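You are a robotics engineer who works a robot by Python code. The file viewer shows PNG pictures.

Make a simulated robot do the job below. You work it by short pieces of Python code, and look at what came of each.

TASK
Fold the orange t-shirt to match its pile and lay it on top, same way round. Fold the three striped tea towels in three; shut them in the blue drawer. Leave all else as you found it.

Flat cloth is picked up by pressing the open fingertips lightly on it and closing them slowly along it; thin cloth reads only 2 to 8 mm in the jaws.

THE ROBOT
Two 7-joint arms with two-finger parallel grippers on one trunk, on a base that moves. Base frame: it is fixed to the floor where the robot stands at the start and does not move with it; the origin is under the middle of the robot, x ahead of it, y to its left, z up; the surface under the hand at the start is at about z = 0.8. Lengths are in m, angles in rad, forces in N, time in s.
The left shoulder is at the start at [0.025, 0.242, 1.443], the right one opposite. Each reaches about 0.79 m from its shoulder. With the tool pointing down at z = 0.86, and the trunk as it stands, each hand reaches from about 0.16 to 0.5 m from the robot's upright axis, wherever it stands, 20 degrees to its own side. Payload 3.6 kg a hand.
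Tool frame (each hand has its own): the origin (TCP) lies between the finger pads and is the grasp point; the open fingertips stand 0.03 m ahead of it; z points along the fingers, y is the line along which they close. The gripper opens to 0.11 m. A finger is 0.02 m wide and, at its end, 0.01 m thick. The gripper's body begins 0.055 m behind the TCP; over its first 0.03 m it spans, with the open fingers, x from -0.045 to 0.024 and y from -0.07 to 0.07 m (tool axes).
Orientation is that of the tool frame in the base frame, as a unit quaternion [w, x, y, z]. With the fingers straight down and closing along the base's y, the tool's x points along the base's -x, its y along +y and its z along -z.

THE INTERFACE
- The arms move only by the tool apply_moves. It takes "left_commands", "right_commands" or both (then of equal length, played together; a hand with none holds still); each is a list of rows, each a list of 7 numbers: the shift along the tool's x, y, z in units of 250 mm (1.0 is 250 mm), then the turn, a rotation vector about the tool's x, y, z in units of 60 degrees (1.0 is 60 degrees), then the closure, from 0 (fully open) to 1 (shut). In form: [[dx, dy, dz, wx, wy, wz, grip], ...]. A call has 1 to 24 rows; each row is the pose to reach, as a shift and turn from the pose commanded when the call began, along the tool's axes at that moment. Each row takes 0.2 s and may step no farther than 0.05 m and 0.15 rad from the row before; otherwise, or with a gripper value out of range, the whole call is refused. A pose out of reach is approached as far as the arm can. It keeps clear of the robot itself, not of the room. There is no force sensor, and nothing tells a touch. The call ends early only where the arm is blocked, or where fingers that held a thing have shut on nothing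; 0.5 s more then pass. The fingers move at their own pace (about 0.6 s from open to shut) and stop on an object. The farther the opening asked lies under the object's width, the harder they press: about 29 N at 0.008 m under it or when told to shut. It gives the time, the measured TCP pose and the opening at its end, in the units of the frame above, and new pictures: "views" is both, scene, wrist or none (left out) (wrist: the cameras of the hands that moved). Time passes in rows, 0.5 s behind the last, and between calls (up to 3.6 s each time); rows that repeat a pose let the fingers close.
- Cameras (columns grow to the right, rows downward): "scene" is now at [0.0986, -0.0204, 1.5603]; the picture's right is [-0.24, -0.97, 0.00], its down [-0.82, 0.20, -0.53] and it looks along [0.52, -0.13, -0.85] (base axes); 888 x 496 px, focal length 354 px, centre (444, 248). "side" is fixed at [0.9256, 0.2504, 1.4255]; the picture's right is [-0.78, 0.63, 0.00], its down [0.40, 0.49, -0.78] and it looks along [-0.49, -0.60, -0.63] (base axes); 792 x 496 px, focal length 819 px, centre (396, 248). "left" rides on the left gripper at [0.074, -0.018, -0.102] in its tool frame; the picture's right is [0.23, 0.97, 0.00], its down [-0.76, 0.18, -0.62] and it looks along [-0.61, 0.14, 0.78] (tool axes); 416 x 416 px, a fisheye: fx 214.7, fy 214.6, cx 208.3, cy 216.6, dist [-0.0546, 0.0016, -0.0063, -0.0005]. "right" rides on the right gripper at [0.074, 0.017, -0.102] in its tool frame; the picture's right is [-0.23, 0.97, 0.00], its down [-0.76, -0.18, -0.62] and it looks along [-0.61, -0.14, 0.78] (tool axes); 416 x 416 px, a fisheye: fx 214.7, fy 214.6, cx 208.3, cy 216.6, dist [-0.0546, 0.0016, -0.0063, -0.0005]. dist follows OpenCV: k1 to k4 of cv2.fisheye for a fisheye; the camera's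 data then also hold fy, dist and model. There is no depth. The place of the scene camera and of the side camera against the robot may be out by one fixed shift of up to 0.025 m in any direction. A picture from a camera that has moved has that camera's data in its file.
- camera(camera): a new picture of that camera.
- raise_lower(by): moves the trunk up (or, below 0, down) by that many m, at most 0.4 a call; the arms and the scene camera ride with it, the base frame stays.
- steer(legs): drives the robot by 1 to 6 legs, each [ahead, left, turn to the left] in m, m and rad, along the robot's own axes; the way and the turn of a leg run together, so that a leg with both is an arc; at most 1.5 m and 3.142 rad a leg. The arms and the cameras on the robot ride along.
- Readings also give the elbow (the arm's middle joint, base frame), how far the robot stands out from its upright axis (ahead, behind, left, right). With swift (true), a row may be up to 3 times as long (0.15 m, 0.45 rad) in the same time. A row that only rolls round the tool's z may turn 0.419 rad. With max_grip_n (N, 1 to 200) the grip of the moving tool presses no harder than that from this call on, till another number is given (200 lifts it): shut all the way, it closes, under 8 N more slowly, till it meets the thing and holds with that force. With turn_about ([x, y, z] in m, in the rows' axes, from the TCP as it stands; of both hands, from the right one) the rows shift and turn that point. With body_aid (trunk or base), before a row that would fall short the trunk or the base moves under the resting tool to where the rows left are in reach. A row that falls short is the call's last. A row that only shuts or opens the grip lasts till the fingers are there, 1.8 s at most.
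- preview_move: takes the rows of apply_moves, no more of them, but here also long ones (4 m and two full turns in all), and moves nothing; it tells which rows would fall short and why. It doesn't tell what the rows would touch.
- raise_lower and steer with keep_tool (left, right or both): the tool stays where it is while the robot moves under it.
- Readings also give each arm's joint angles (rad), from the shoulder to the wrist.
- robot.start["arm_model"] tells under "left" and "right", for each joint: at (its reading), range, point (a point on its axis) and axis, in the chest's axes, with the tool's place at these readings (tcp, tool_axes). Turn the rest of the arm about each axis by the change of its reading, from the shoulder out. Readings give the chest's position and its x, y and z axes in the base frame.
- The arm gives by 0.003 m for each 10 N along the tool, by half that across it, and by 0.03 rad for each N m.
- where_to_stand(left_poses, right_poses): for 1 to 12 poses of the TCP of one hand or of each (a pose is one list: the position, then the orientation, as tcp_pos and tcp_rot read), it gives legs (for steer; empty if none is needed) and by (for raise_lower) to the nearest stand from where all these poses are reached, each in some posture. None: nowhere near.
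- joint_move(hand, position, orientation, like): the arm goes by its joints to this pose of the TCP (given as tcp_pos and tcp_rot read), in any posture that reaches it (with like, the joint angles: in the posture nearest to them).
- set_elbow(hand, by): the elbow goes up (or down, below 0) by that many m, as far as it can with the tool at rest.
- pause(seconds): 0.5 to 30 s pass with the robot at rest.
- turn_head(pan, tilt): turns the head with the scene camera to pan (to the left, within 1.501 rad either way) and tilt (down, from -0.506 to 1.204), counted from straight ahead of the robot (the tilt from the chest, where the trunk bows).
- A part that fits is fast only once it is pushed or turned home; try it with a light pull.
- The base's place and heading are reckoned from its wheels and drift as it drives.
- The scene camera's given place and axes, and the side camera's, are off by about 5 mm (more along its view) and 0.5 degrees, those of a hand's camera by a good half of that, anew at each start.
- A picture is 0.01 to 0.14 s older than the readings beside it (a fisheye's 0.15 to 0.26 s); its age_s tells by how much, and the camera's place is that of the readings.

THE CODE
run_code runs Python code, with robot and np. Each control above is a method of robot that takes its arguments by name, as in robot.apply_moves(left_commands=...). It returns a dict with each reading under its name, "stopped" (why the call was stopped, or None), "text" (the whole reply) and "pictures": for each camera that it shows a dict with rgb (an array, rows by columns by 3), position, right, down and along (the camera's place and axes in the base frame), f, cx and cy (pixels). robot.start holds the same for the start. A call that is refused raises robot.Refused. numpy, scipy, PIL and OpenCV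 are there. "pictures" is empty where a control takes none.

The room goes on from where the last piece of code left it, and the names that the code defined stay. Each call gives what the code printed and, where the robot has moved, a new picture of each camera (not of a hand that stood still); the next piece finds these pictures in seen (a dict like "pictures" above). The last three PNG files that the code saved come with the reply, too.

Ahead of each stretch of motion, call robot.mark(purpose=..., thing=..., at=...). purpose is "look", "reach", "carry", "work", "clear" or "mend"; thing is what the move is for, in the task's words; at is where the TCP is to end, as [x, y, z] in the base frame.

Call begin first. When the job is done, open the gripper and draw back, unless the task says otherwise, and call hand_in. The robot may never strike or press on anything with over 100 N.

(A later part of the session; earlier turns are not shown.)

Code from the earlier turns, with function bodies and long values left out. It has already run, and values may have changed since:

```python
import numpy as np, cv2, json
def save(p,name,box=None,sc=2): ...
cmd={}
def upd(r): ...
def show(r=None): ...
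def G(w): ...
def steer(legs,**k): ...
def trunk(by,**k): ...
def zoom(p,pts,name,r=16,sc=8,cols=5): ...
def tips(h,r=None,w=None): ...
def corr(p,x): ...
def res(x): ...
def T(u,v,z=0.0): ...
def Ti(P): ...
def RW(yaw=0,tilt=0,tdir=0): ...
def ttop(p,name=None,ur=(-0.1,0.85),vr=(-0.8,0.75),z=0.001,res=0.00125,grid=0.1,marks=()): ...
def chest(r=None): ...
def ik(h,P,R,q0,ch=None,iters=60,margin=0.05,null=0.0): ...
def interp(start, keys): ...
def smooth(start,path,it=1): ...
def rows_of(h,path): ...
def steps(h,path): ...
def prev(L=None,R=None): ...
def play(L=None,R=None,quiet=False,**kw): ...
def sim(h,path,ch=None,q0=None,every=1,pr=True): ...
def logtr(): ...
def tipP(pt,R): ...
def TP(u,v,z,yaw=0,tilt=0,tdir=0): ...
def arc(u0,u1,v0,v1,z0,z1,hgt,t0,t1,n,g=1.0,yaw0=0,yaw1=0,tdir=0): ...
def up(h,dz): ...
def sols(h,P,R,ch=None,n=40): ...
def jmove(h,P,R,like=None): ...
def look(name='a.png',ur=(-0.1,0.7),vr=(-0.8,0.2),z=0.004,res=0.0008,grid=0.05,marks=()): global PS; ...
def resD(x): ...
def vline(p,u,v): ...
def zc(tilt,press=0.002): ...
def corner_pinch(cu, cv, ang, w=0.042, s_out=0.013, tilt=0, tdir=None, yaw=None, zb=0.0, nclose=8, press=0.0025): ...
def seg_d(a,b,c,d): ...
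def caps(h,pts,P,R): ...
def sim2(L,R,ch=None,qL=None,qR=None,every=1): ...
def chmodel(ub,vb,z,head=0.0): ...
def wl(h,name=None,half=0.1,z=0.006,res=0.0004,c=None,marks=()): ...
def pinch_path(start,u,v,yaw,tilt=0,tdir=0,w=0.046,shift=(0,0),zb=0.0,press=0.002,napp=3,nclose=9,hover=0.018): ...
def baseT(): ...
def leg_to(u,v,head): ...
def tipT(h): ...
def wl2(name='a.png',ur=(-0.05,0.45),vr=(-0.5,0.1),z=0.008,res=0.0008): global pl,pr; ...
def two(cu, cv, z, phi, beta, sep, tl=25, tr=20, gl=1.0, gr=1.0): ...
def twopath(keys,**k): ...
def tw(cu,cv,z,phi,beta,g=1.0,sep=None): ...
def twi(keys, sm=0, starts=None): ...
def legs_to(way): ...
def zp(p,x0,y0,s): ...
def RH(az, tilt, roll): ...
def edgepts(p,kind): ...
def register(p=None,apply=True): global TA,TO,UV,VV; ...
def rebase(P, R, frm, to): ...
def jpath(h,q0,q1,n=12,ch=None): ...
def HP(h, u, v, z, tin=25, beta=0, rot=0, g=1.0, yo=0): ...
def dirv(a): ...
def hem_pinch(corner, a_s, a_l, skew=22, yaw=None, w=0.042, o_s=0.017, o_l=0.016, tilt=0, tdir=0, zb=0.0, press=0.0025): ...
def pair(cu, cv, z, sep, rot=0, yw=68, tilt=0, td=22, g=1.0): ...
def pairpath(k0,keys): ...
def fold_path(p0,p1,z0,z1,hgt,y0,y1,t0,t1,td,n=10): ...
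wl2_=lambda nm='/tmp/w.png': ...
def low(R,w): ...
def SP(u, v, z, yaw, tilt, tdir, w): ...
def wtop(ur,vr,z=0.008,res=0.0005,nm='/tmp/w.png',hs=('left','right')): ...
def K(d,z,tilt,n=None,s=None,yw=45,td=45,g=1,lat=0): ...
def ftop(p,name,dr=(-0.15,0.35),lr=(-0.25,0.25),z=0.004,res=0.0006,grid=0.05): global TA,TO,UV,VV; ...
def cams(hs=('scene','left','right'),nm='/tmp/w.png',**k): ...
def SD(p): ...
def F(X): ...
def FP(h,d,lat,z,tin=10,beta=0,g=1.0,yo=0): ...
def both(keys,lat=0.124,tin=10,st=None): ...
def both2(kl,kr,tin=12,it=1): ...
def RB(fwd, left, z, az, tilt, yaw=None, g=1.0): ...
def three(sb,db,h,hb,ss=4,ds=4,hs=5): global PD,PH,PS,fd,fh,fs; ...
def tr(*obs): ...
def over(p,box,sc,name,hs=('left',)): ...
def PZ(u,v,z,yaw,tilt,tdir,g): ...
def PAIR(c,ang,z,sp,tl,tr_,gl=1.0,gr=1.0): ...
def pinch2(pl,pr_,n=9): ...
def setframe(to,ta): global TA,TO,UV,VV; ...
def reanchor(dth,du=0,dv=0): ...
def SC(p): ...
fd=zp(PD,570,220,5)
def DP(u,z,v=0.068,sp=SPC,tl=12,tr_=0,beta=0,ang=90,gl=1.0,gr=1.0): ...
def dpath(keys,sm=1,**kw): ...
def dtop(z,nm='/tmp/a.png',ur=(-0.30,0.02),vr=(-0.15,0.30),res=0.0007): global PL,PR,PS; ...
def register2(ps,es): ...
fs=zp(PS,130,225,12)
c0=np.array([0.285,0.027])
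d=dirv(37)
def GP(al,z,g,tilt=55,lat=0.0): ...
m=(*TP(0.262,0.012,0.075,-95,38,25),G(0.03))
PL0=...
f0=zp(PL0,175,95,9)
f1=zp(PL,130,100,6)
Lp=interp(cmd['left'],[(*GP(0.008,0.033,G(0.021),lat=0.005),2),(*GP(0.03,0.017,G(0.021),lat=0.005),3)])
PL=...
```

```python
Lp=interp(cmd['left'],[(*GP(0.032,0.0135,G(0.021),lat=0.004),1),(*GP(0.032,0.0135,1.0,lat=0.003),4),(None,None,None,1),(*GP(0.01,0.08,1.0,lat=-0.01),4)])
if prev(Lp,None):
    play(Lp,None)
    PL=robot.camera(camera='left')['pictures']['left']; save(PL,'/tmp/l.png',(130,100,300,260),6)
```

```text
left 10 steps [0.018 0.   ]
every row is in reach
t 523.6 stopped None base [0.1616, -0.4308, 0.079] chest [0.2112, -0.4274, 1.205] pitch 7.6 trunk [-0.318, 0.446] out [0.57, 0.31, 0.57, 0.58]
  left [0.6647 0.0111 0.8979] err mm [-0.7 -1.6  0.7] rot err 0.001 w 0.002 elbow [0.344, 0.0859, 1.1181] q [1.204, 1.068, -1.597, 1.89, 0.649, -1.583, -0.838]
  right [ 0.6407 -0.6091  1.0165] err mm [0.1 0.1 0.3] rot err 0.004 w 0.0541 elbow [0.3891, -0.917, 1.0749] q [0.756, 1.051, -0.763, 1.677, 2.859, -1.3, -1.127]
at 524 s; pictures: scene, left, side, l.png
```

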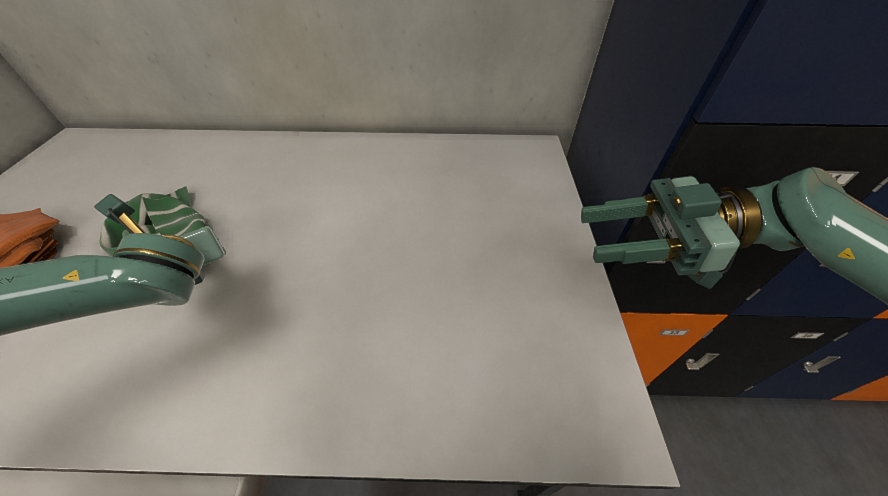

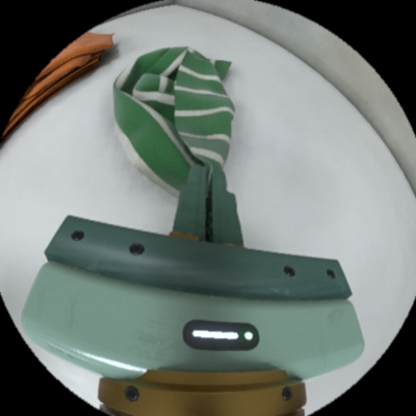

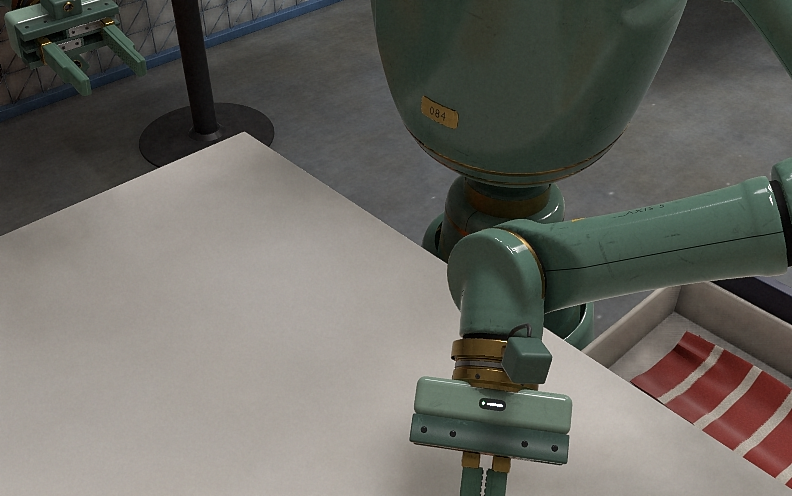

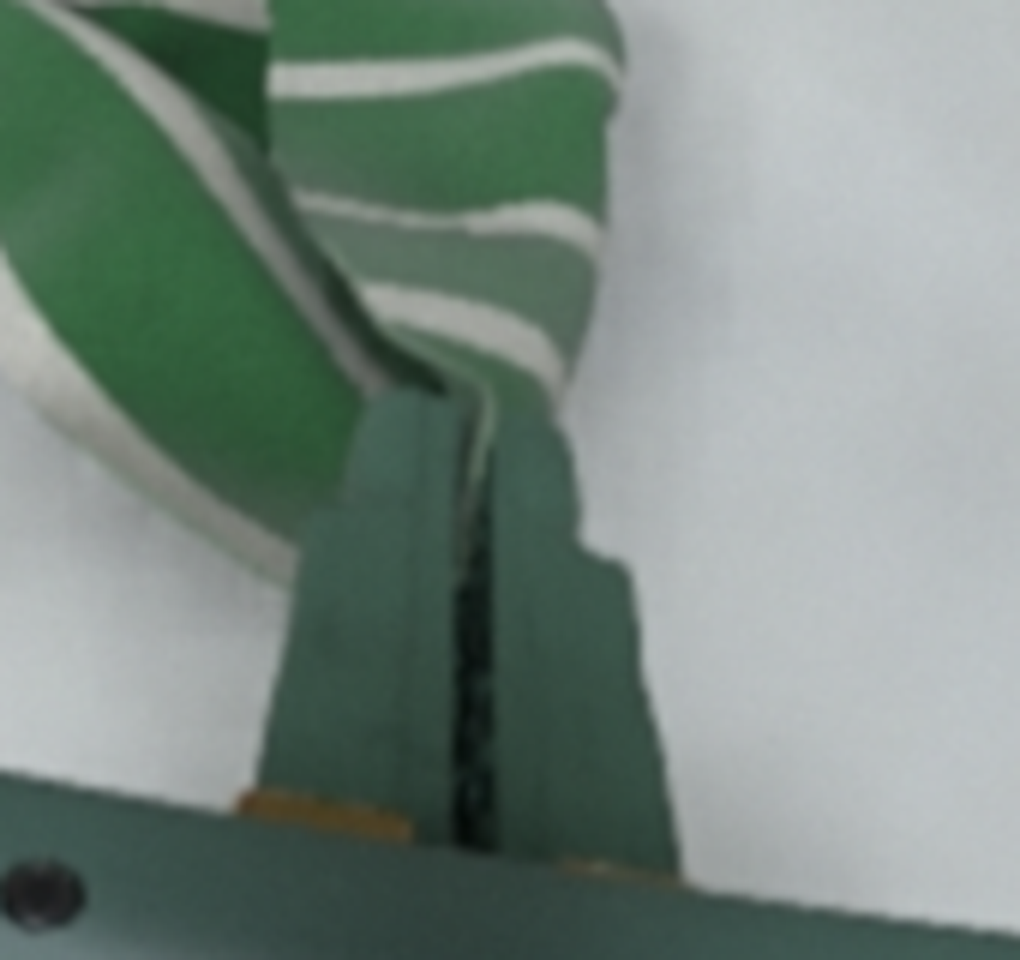

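```python
k1=(*TP(0.31,-0.04,0.24,-100,52,15),1.0); k2=(*TP(0.29,-0.17,0.43,-50,58,-8),1.0); k3=(*TP(0.26,-0.33,0.585,-15,65,-15),1.0)
Lp=smooth(cmd['left'],interp(cmd['left'],[(*k1,7),(*k2,8),(*k3,7)]),2)
sim('left',Lp,every=5)
if prev(Lp,None):
    robot.mark(purpose='carry',thing='green striped tea towel, lift by a corner',at=list(k3[0]))
    play(Lp,None)
```

```text
left 0 [ 1.22  1.1  -1.54  1.94  0.71 -1.57 -0.78] err 0.0 0.0 elbow [-0.04  0.11  0.33]
left 5 [ 1.33  1.19 -1.3   2.13  1.01 -1.54 -0.38] err 0.0 0.0 elbow [-0.06  0.12  0.36]
left 10 [ 1.52  1.13 -1.11  2.21  1.4  -1.66  0.2 ] err 0.0 0.0 elbow [-0.04  0.11  0.39]
left 15 [ 1.78  0.93 -1.05  2.18  1.63 -1.8   0.92] err 0.0 0.0 elbow [0.01 0.08 0.43]
left 20 [ 2.12  0.59 -1.13  1.98  1.77 -1.9   1.6 ] err 0.0 0.0 elbow [ 0.05 -0.    0.53]
left 21 [ 2.18  0.53 -1.14  1.92  1.78 -1.9   1.72] err 0.0 0.0 elbow [ 0.06 -0.02  0.54]
left 22 steps [0.031 0.136]
every row is in reach
t 528.8 stopped None base [0.1616, -0.4308, 0.079] chest [0.2111, -0.4275, 1.2053] pitch 7.6 trunk [-0.318, 0.446] out [0.52, 0.31, 0.44, 0.58]
  left [ 0.6384 -0.3242  1.3984] err mm [ 0.  -1.7  0.7] rot err 0.004 w 0.002 elbow [0.447, -0.034, 1.344] q [2.176, 0.515, -1.129, 1.918, 1.78, -1.922, 1.726]
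  right [ 0.6407 -0.6092  1.0165] err mm [0.1 0.  0.3] rot err 0.004 w 0.0541 elbow [0.3891, -0.917, 1.0749] q [0.756, 1.051, -0.763, 1.676, 2.859, -1.3, -1.127]
at 529 s; pictures: scene, left, side
```

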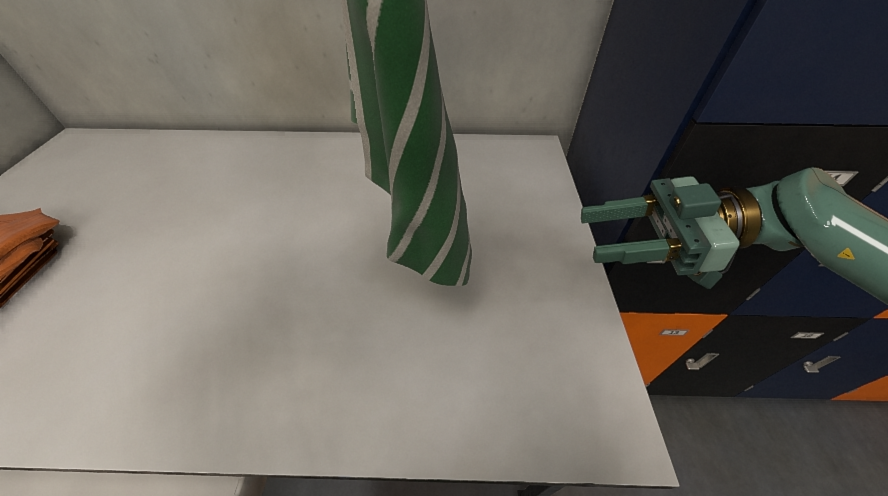

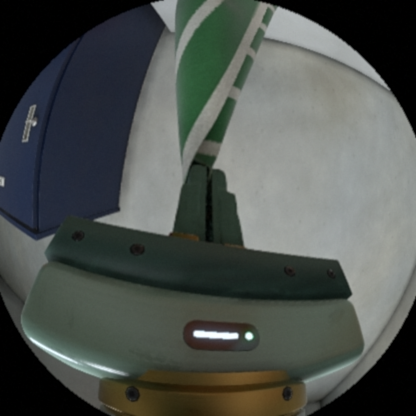

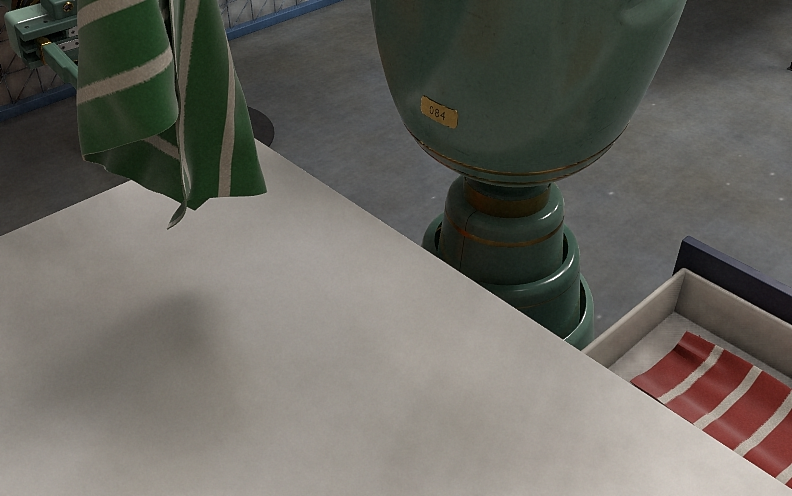

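```python
three((300,0,520,310),(40,0,310,260),'right',(130,80,290,270),3.5,4,5)
PL=robot.camera(camera='left')['pictures']['left']
```

```text
at 533 s; pictures: s.png, d.png, h.png
```

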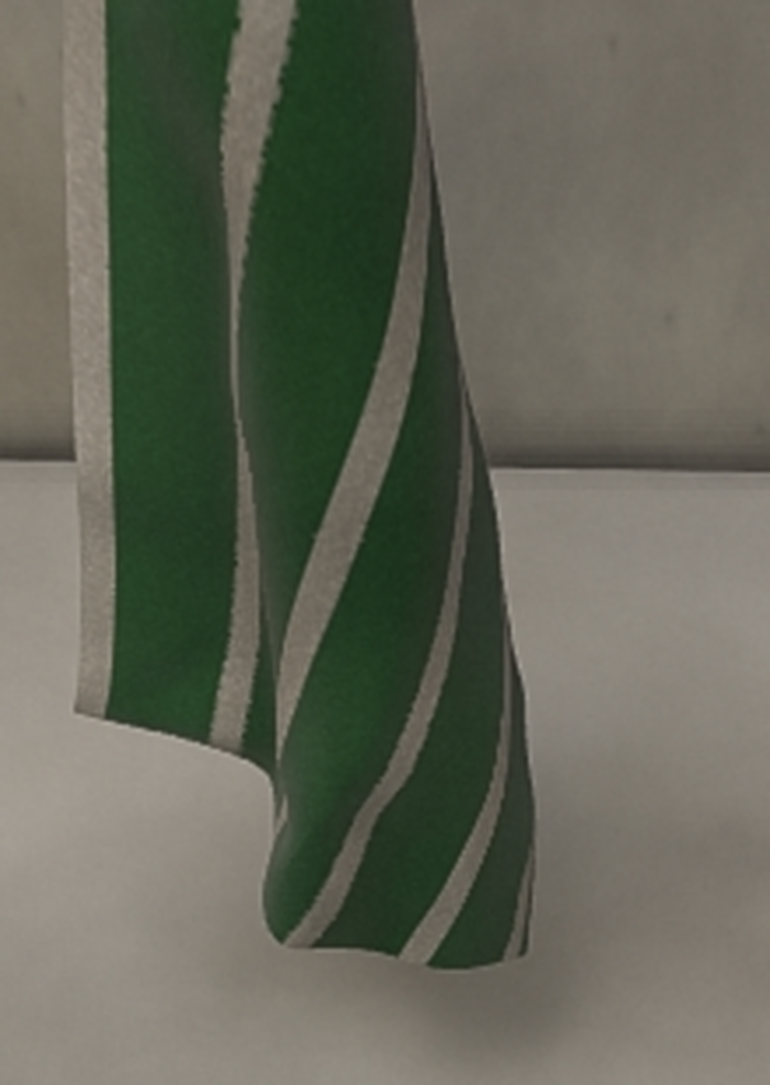

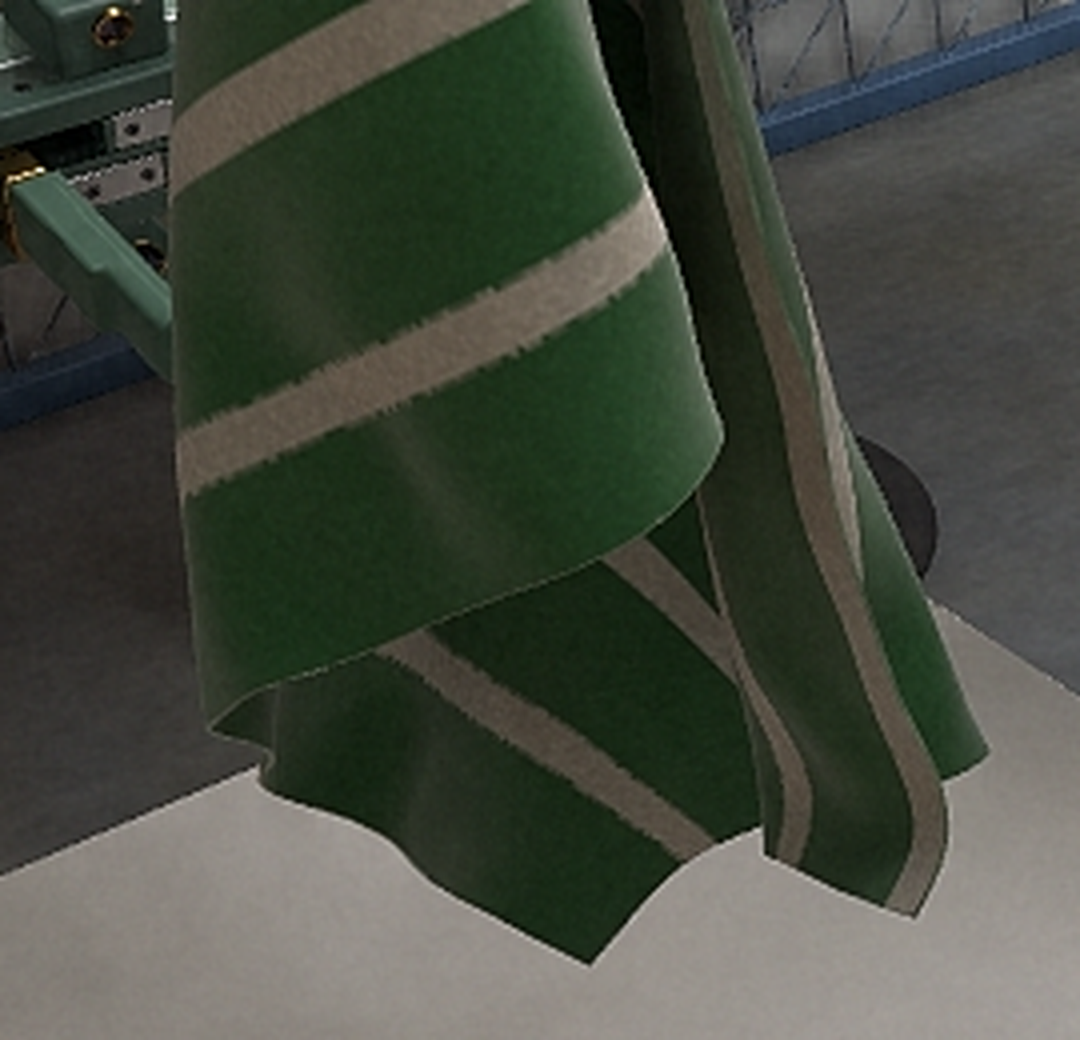

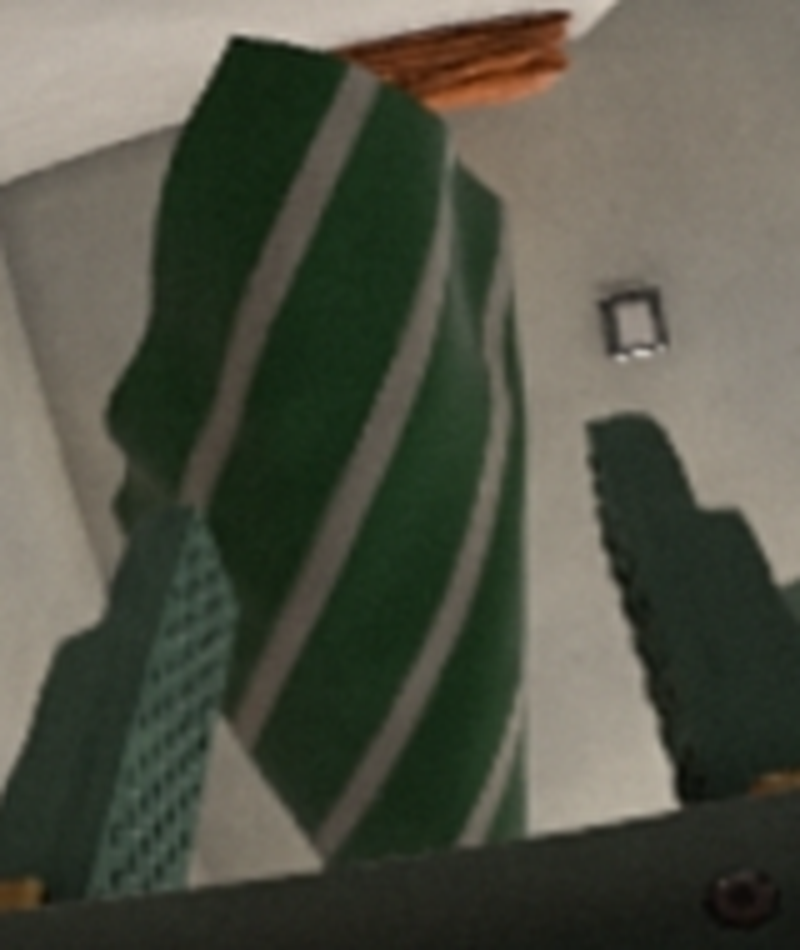

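```python
W2=tr(fs(76,712),fd(915,918)); S5=tr(fs(225,750),fd(788,866)); G2=tr(fd(590,965),fh(232,38))
print(np.degrees(np.arctan2(*(W2-S5)[1::-1])), np.linalg.norm(W2-tipT('left')))
save(PL,'/tmp/l.png',(130,0,300,220),5)
```

```text
[ 0.269 -0.253  0.223] [0.0017 0.0017]
[ 0.266 -0.305  0.207] [0.001 0.001]
[ 0.255 -0.425  0.107] [0.0047 0.0047]
87.4497454226057 0.37017097351472106
at 533 s; pictures: l.png
```

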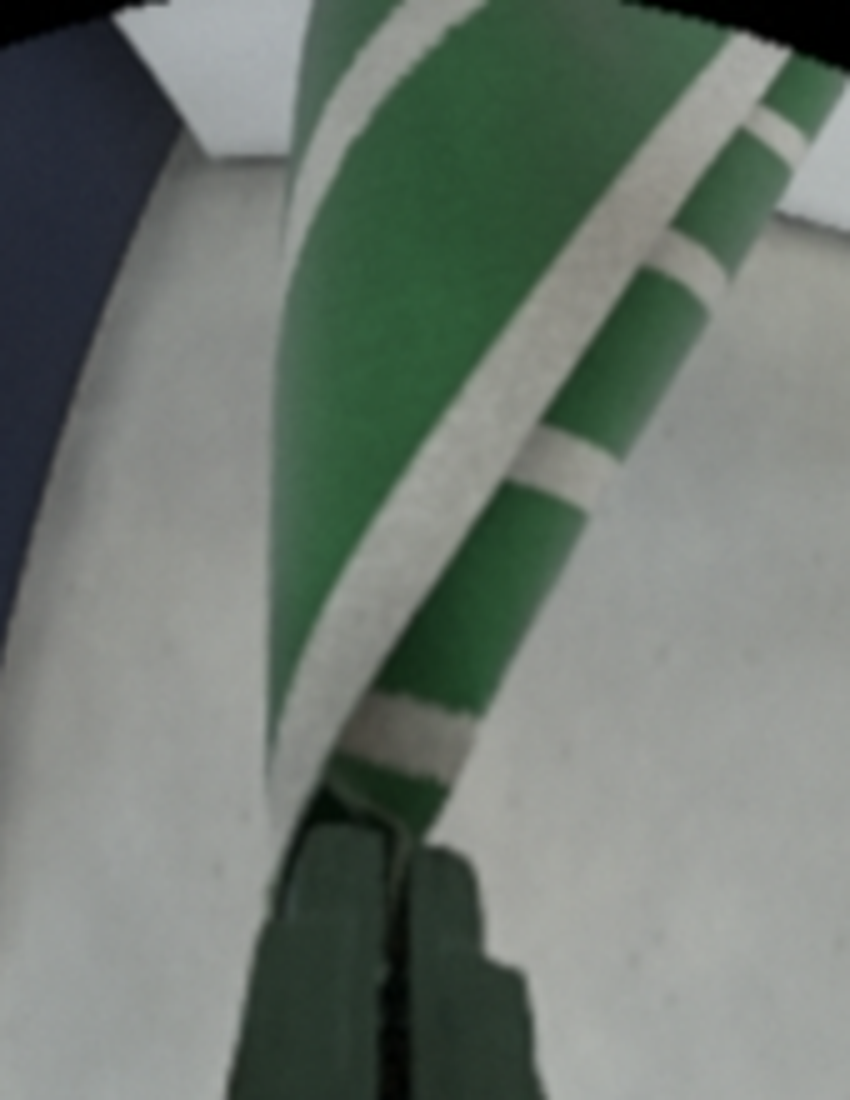

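```python
kL=(*TP(0.36,-0.32,0.555,50,72,50),1.0)
Lp=smooth(cmd['left'],interp(cmd['left'],[(*kL,12)]),2)
mR=(*TP(0.20,-0.44,0.21,45,74,45),G(0.06)); kR=(*TP(0.215,-0.29,0.21,0,70,0),G(0.07))
Rp=smooth(cmd['right'],interp(cmd['right'],[(*mR,7),(*kR,7)]),2)
qL,qR=sim2(Lp,Rp,every=4); prev(Lp,Rp)
gR=(*TP(0.32,-0.29,0.205,-5,70,-5),1.0)
Le=HP('left',0.38,-0.135,0.35,55,20); Re=HP('right',0.38,-0.52,0.335,8,12)
L2=interp(Lp[-1],[(None,None,None,3),(*TP(0.36,-0.22,0.47,-20,62,-20),1.0,10),(*Le,10)]); R2=interp(Rp[-1],[(*gR,3),(*TP(0.30,-0.43,0.24,50,45,50),1.0,10),(*Re,10)])
sim2(L2,R2,None,qL,qR,every=4)
```

```text
0 L [ 2.2  0.5 -1.2  1.9  1.8 -2.   1.8] e0.000 [ 0.06 -0.03  0.55] R [ 0.5  1.  -0.5  1.8  2.6 -1.2 -1. ] e0.000 [-0.07 -0.89  0.24] gap 0.373
4 L [ 2.4  0.3 -1.5  1.7  1.8 -2.1  2.2] e0.000 [ 0.05 -0.09  0.6 ] R [ 0.5  1.  -0.7  2.3  1.1 -0.5  0.1] e0.000 [-0.08 -0.89  0.23] gap 0.302
8 L [ 2.5  0.  -1.8  1.4  1.9 -2.2  2.4] e0.000 [ 0.04 -0.18  0.62] R [ 0.3  0.2 -0.7  2.4  0.3 -1.3  0.7] e0.000 [-0.11 -0.7   0.1 ] gap 0.248
12 L [ 2.4 -0.2 -2.   0.9  2.1 -2.3  2.5] e0.000 [ 0.05 -0.25  0.59] R [ 0.3 -0.3 -1.   2.  -0.4 -1.7  1.2] e0.000 [-0.1  -0.54  0.12] gap 0.153
13 L [ 2.4 -0.2 -2.   0.9  2.1 -2.3  2.5] e0.000 [ 0.05 -0.25  0.59] R [ 0.4 -0.3 -1.1  1.8 -0.4 -1.8  1.4] e0.000 [-0.08 -0.52  0.13] gap 0.130
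left 14 steps [0.01  0.095]
right 14 steps [0.024 0.113]
every row is in reach
0 L [ 2.4 -0.2 -2.   0.9  2.1 -2.3  2.5] e0.000 [ 0.05 -0.25  0.59] R [ 0.6 -0.3 -1.1  1.7 -0.3 -1.9  1.5] e0.000 [-0.04 -0.52  0.14] gap 0.146
4 L [ 2.4  0.  -1.9  1.3  1.9 -2.1  2.4] e0.000 [ 0.05 -0.17  0.61] R [ 0.8 -0.1 -1.   1.7  0.2 -1.8  1.5] e0.000 [ 0.03 -0.58  0.18] gap 0.185
8 L [ 2.3  0.5 -1.6  1.8  1.5 -1.8  1.9] e0.000 [ 0.05 -0.03  0.55] R [ 0.9  0.2 -0.8  2.   0.8 -1.8  1.1] e0.000 [ 0.05 -0.67  0.19] gap 0.146
12 L [ 2.   0.9 -1.4  1.9  1.5 -1.2  1.1] e0.000 [0.01 0.07 0.48] R [ 1.   0.4 -0.7  2.   1.4 -1.7  0.7] e0.000 [ 0.07 -0.75  0.23] gap 0.245
16 L [ 1.8  1.  -1.3  1.7  2.  -0.9 -0. ] e0.000 [-0.    0.09  0.43] R [ 1.3  0.4 -0.8  1.7  1.8 -2.   0.5] e0.000 [ 0.11 -0.75  0.31] gap 0.277
20 L [ 1.5  0.9 -0.9  1.2  2.5 -1.5 -0.7] e0.000 [0.03 0.06 0.38] R [ 1.6  0.4 -1.   1.3  2.  -2.2  0.2] e0.000 [ 0.13 -0.73  0.39] gap 0.322
22 L [ 1.5  0.7 -0.7  0.9  2.5 -2.  -0.9] e0.000 [0.07 0.02 0.37] R [ 1.7  0.3 -1.1  1.1  2.1 -2.2 -0. ] e0.000 [ 0.13 -0.72  0.43] gap 0.355
at 537 s; pictures: scene, side
```

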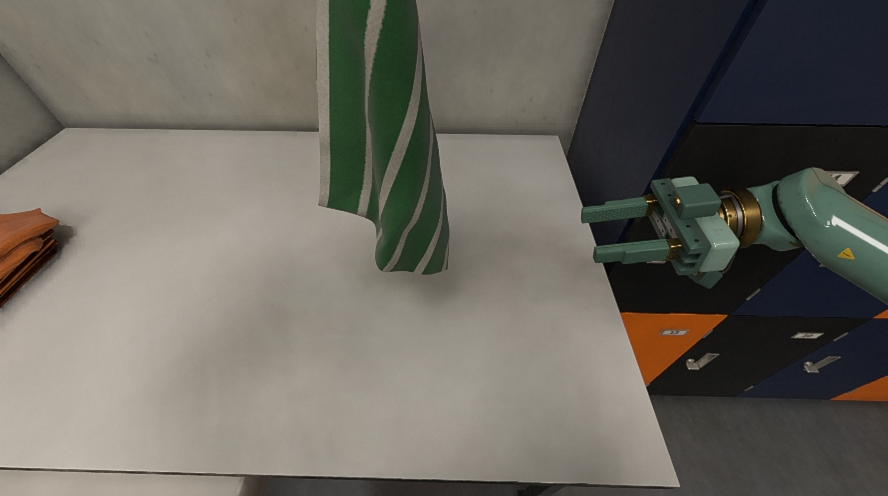

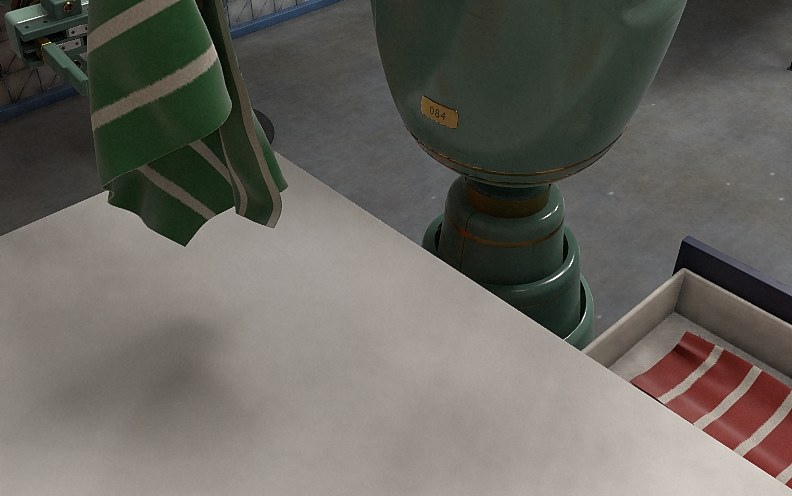

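```python
Lp=smooth(cmd['left'],interp(cmd['left'],[(*kL,14)]),4)
if prev(Lp,None):
    robot.mark(purpose='carry',thing='green striped tea towel, turn its second corner to the right hand',at=list(kL[0]))
    play(Lp,None)
```

```text
left 14 steps [0.008 0.081]
every row is in reach
t 539.8 stopped None base [0.1616, -0.4308, 0.079] chest [0.2114, -0.4275, 1.2053] pitch 7.6 trunk [-0.318, 0.446] out [0.62, 0.31, 0.3, 0.58]
  left [ 0.7476 -0.3367  1.3645] err mm [ 0.4 -1.3  0.2] rot err 0.005 w 0.002 elbow [0.46, -0.258, 1.378] q [2.358, -0.211, -1.868, 0.906, 2.021, -2.463, 2.541]
  right [ 0.6409 -0.6092  1.0165] err mm [0.3 0.  0.3] rot err 0.004 w 0.0541 elbow [0.3891, -0.917, 1.0749] q [0.756, 1.051, -0.763, 1.676, 2.859, -1.3, -1.127]
at 540 s; pictures: scene, left, side
```

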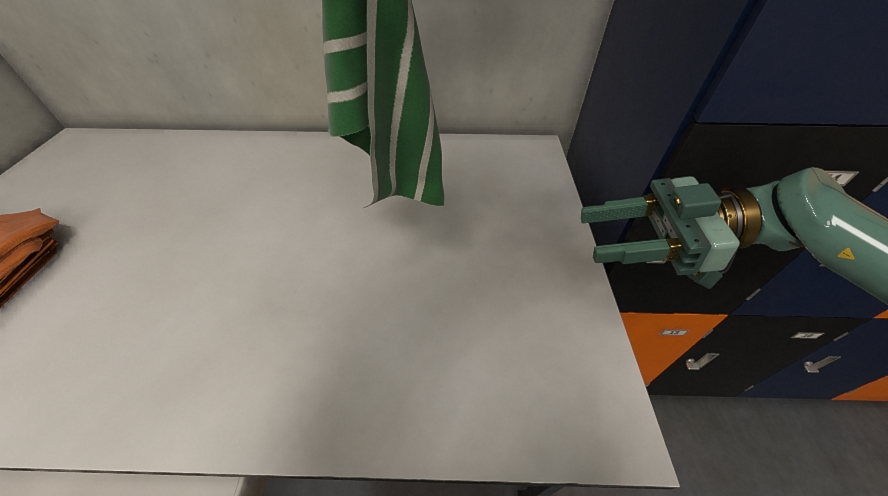

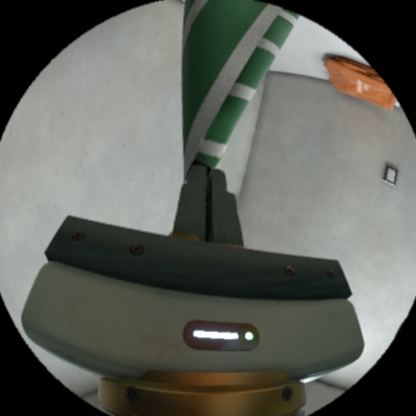

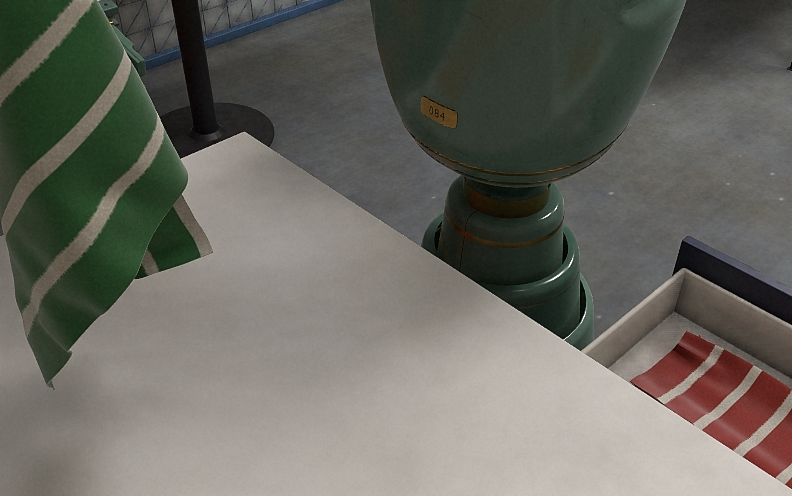

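```python
three((280,0,520,310),(0,40,300,400),'right',(100,60,290,270),3.5,3,4)
```

```text
at 541 s; pictures: s.png, d.png, h.png
```

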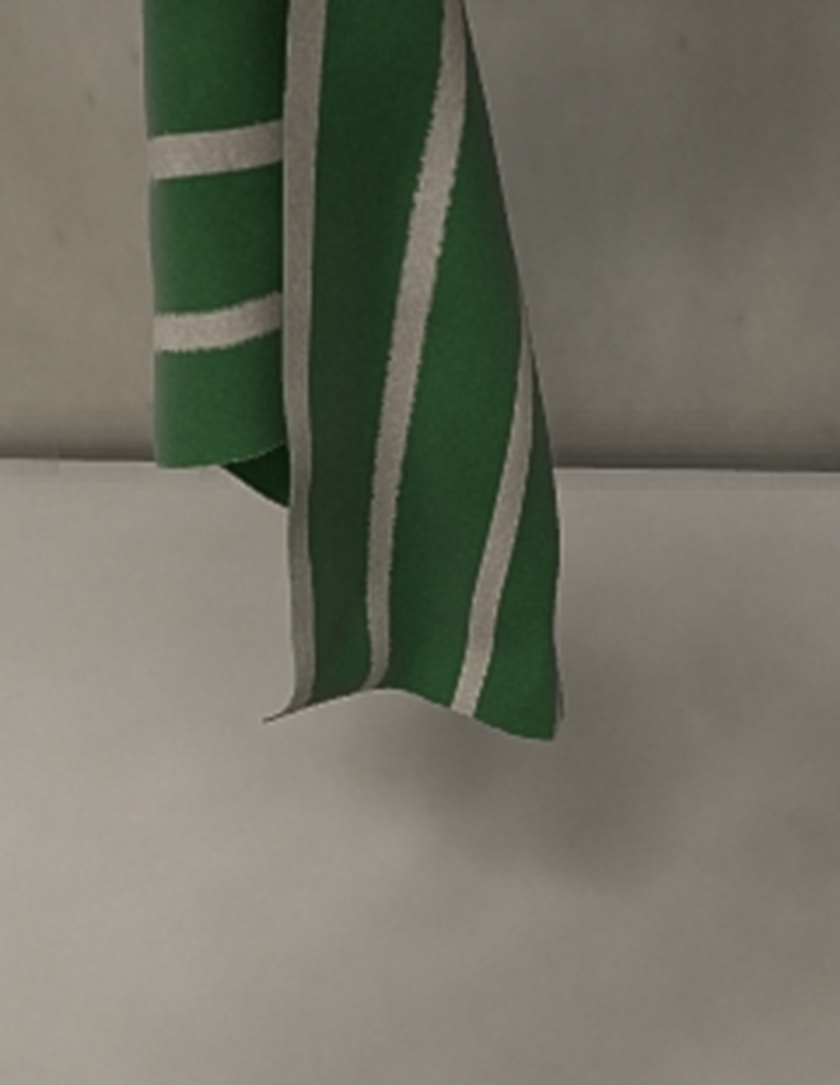

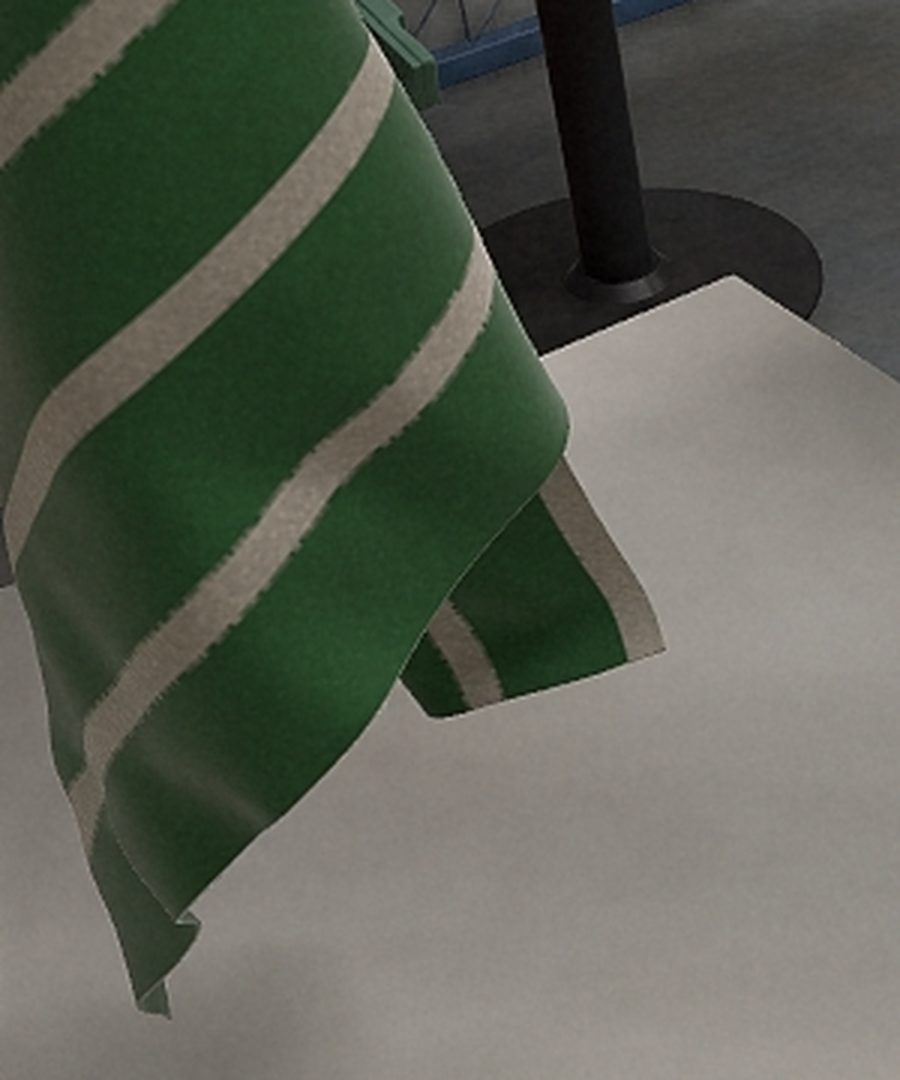

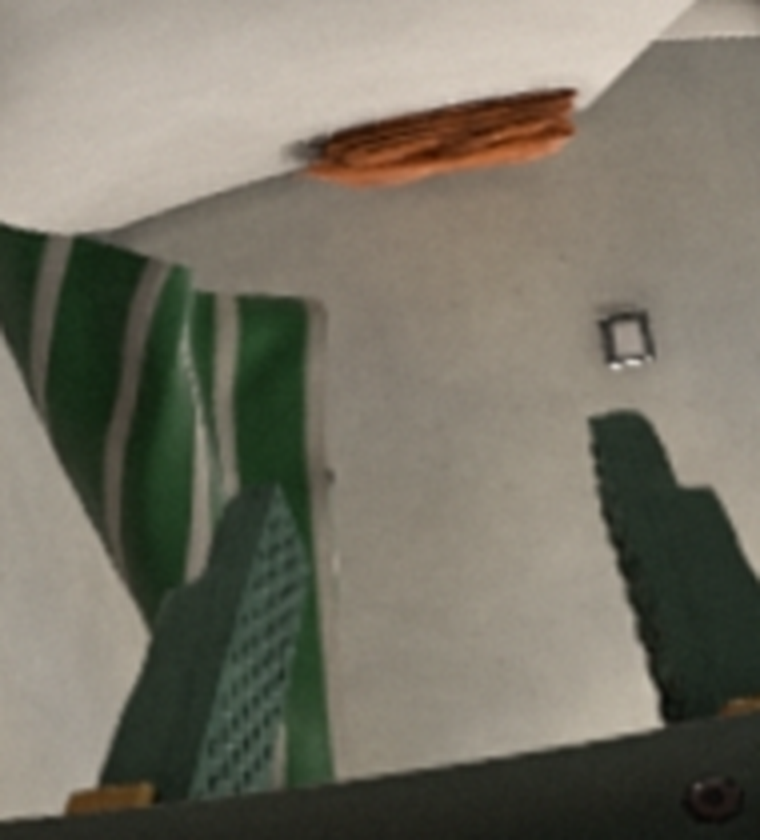

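```python
W2=tr(fs(264,721),fd(665,650),fh(322,300)); S5=tr(fs(375,689),fd(488,703),fh(226,293))
print(np.degrees(np.arctan2(*(W2-S5)[1::-1])))
mR=(*TP(0.22,-0.46,0.20,48,58,48),G(0.06)); kR=(*TP(W2[0]-0.05,W2[1]+0.005,W2[2]+0.015,-5,70,-5),G(0.06))
Rp=smooth(cmd['right'],interp(cmd['right'],[(*mR,8),(*kR,8)]),2)
sim2([cmd['left']],Rp,every=3); prev(None,Rp)
```

```text
[ 0.294 -0.286  0.189] [0.0044 0.0045 0.0074]
[ 0.333 -0.321  0.171] [0.0051 0.0041 0.0084]
137.5793340716165
0 L [ 2.4 -0.2 -1.9  0.9  2.  -2.4  2.5] e0.000 [ 0.06 -0.25  0.58] R [ 0.6  1.  -0.5  1.8  2.6 -1.2 -0.9] e0.000 [-0.06 -0.89  0.24] gap 0.302
3 L [ 2.4 -0.2 -2.   0.9  2.1 -2.4  2.5] e0.000 [ 0.05 -0.25  0.59] R [ 0.7  1.1 -0.7  2.1  1.9 -0.7 -0.5] e0.000 [-0.06 -0.9   0.27] gap 0.270
6 L [ 2.4 -0.2 -2.   0.9  2.1 -2.3  2.5] e0.000 [ 0.05 -0.25  0.59] R [ 0.7  0.9 -0.8  2.3  1.1 -1.   0.6] e0.000 [-0.03 -0.87  0.24] gap 0.245
9 L [ 2.4 -0.2 -2.   0.9  2.1 -2.3  2.5] e0.000 [ 0.05 -0.25  0.59] R [ 0.7  0.5 -0.9  2.3  0.7 -1.5  1.1] e0.000 [ 0.   -0.77  0.17] gap 0.233
12 L [ 2.4 -0.2 -2.   0.9  2.1 -2.3  2.5] e0.000 [ 0.05 -0.25  0.59] R [ 0.7  0.1 -1.1  2.1  0.2 -1.9  1.4] e0.000 [-0.   -0.64  0.14] gap 0.193
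15 L [ 2.4 -0.2 -2.   0.9  2.1 -2.3  2.5] e0.000 [ 0.05 -0.25  0.59] R [ 0.7 -0.3 -1.2  1.6 -0.1 -2.1  1.8] e0.000 [-0.01 -0.52  0.16] gap 0.141
right 16 steps [0.025 0.118]
every row is in reach
at 545 s; pictures: scene, side
```

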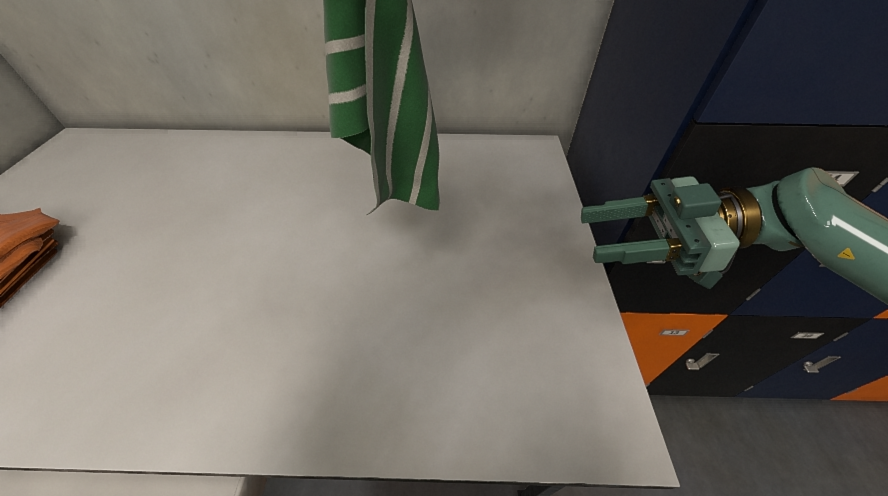

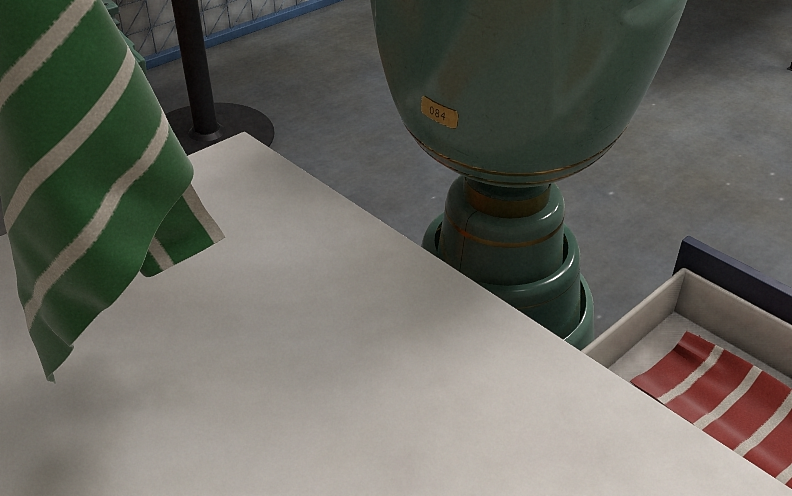

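```python
kR=(*TP(0.238,-0.285,0.208,-10,70,-10),G(0.06))
Rp=smooth(cmd['right'],interp(cmd['right'],[(*mR,8),(*kR,9)]),2)
if prev(None,Rp):
    robot.mark(purpose='reach',thing='green striped tea towel, second corner',at=list(kR[0]))
    play(None,Rp)
```

```text
right 17 steps [0.022 0.115]
every row is in reach
t 548.9 stopped None base [0.1616, -0.4308, 0.079] chest [0.2119, -0.4276, 1.2041] pitch 7.6 trunk [-0.318, 0.446] out [0.62, 0.31, 0.3, 0.31]
  left [ 0.7475 -0.3372  1.3645] err mm [ 0.3 -1.8  0.2] rot err 0.005 w 0.002 elbow [0.46, -0.257, 1.3778] q [2.36, -0.211, -1.864, 0.906, 2.021, -2.463, 2.538]
  right [ 0.6122 -0.2817  1.0185] err mm [-0.3 -0.6  0.2] rot err 0.001 w 0.0601 elbow [0.4289, -0.5319, 0.983] q [0.815, -0.305, -1.272, 1.595, 0.202, -2.361, 2.08]
at 549 s; pictures: scene, right, side
```

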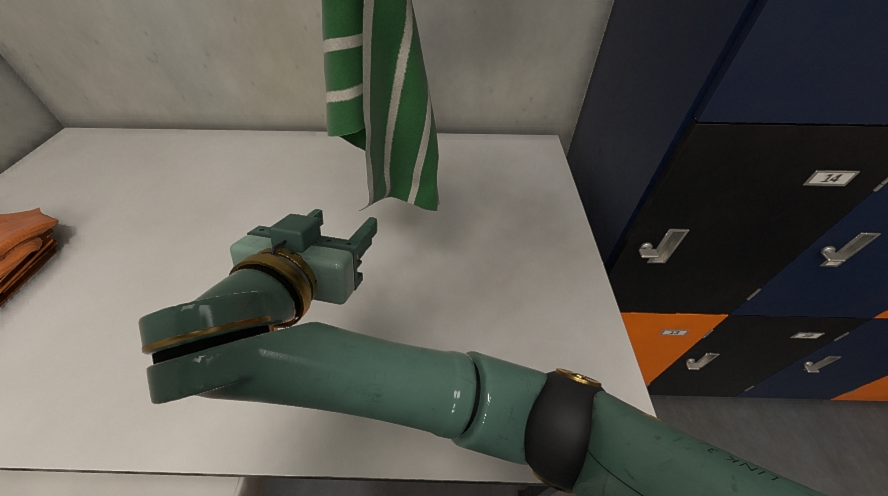

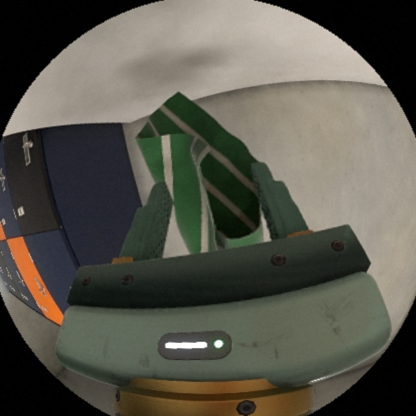

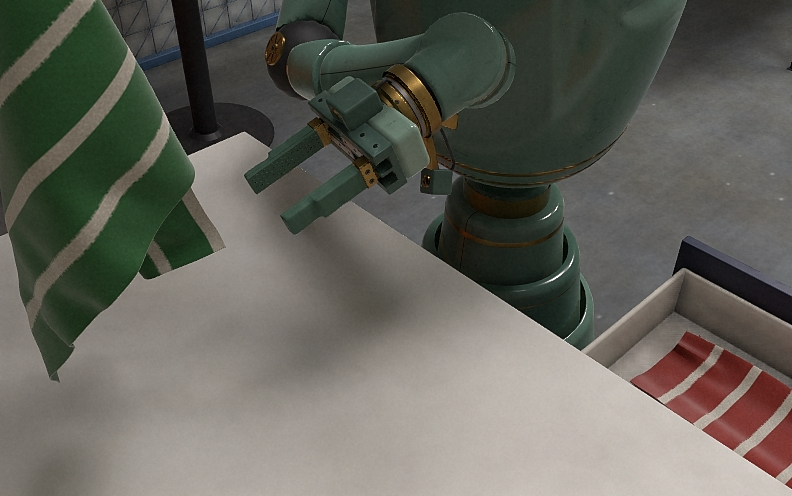

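```python
three((300,100,500,300),(100,130,400,350),'right',(120,80,300,260),4,3,5)
```

```text
at 550 s; pictures: s.png, d.png, h.png
```

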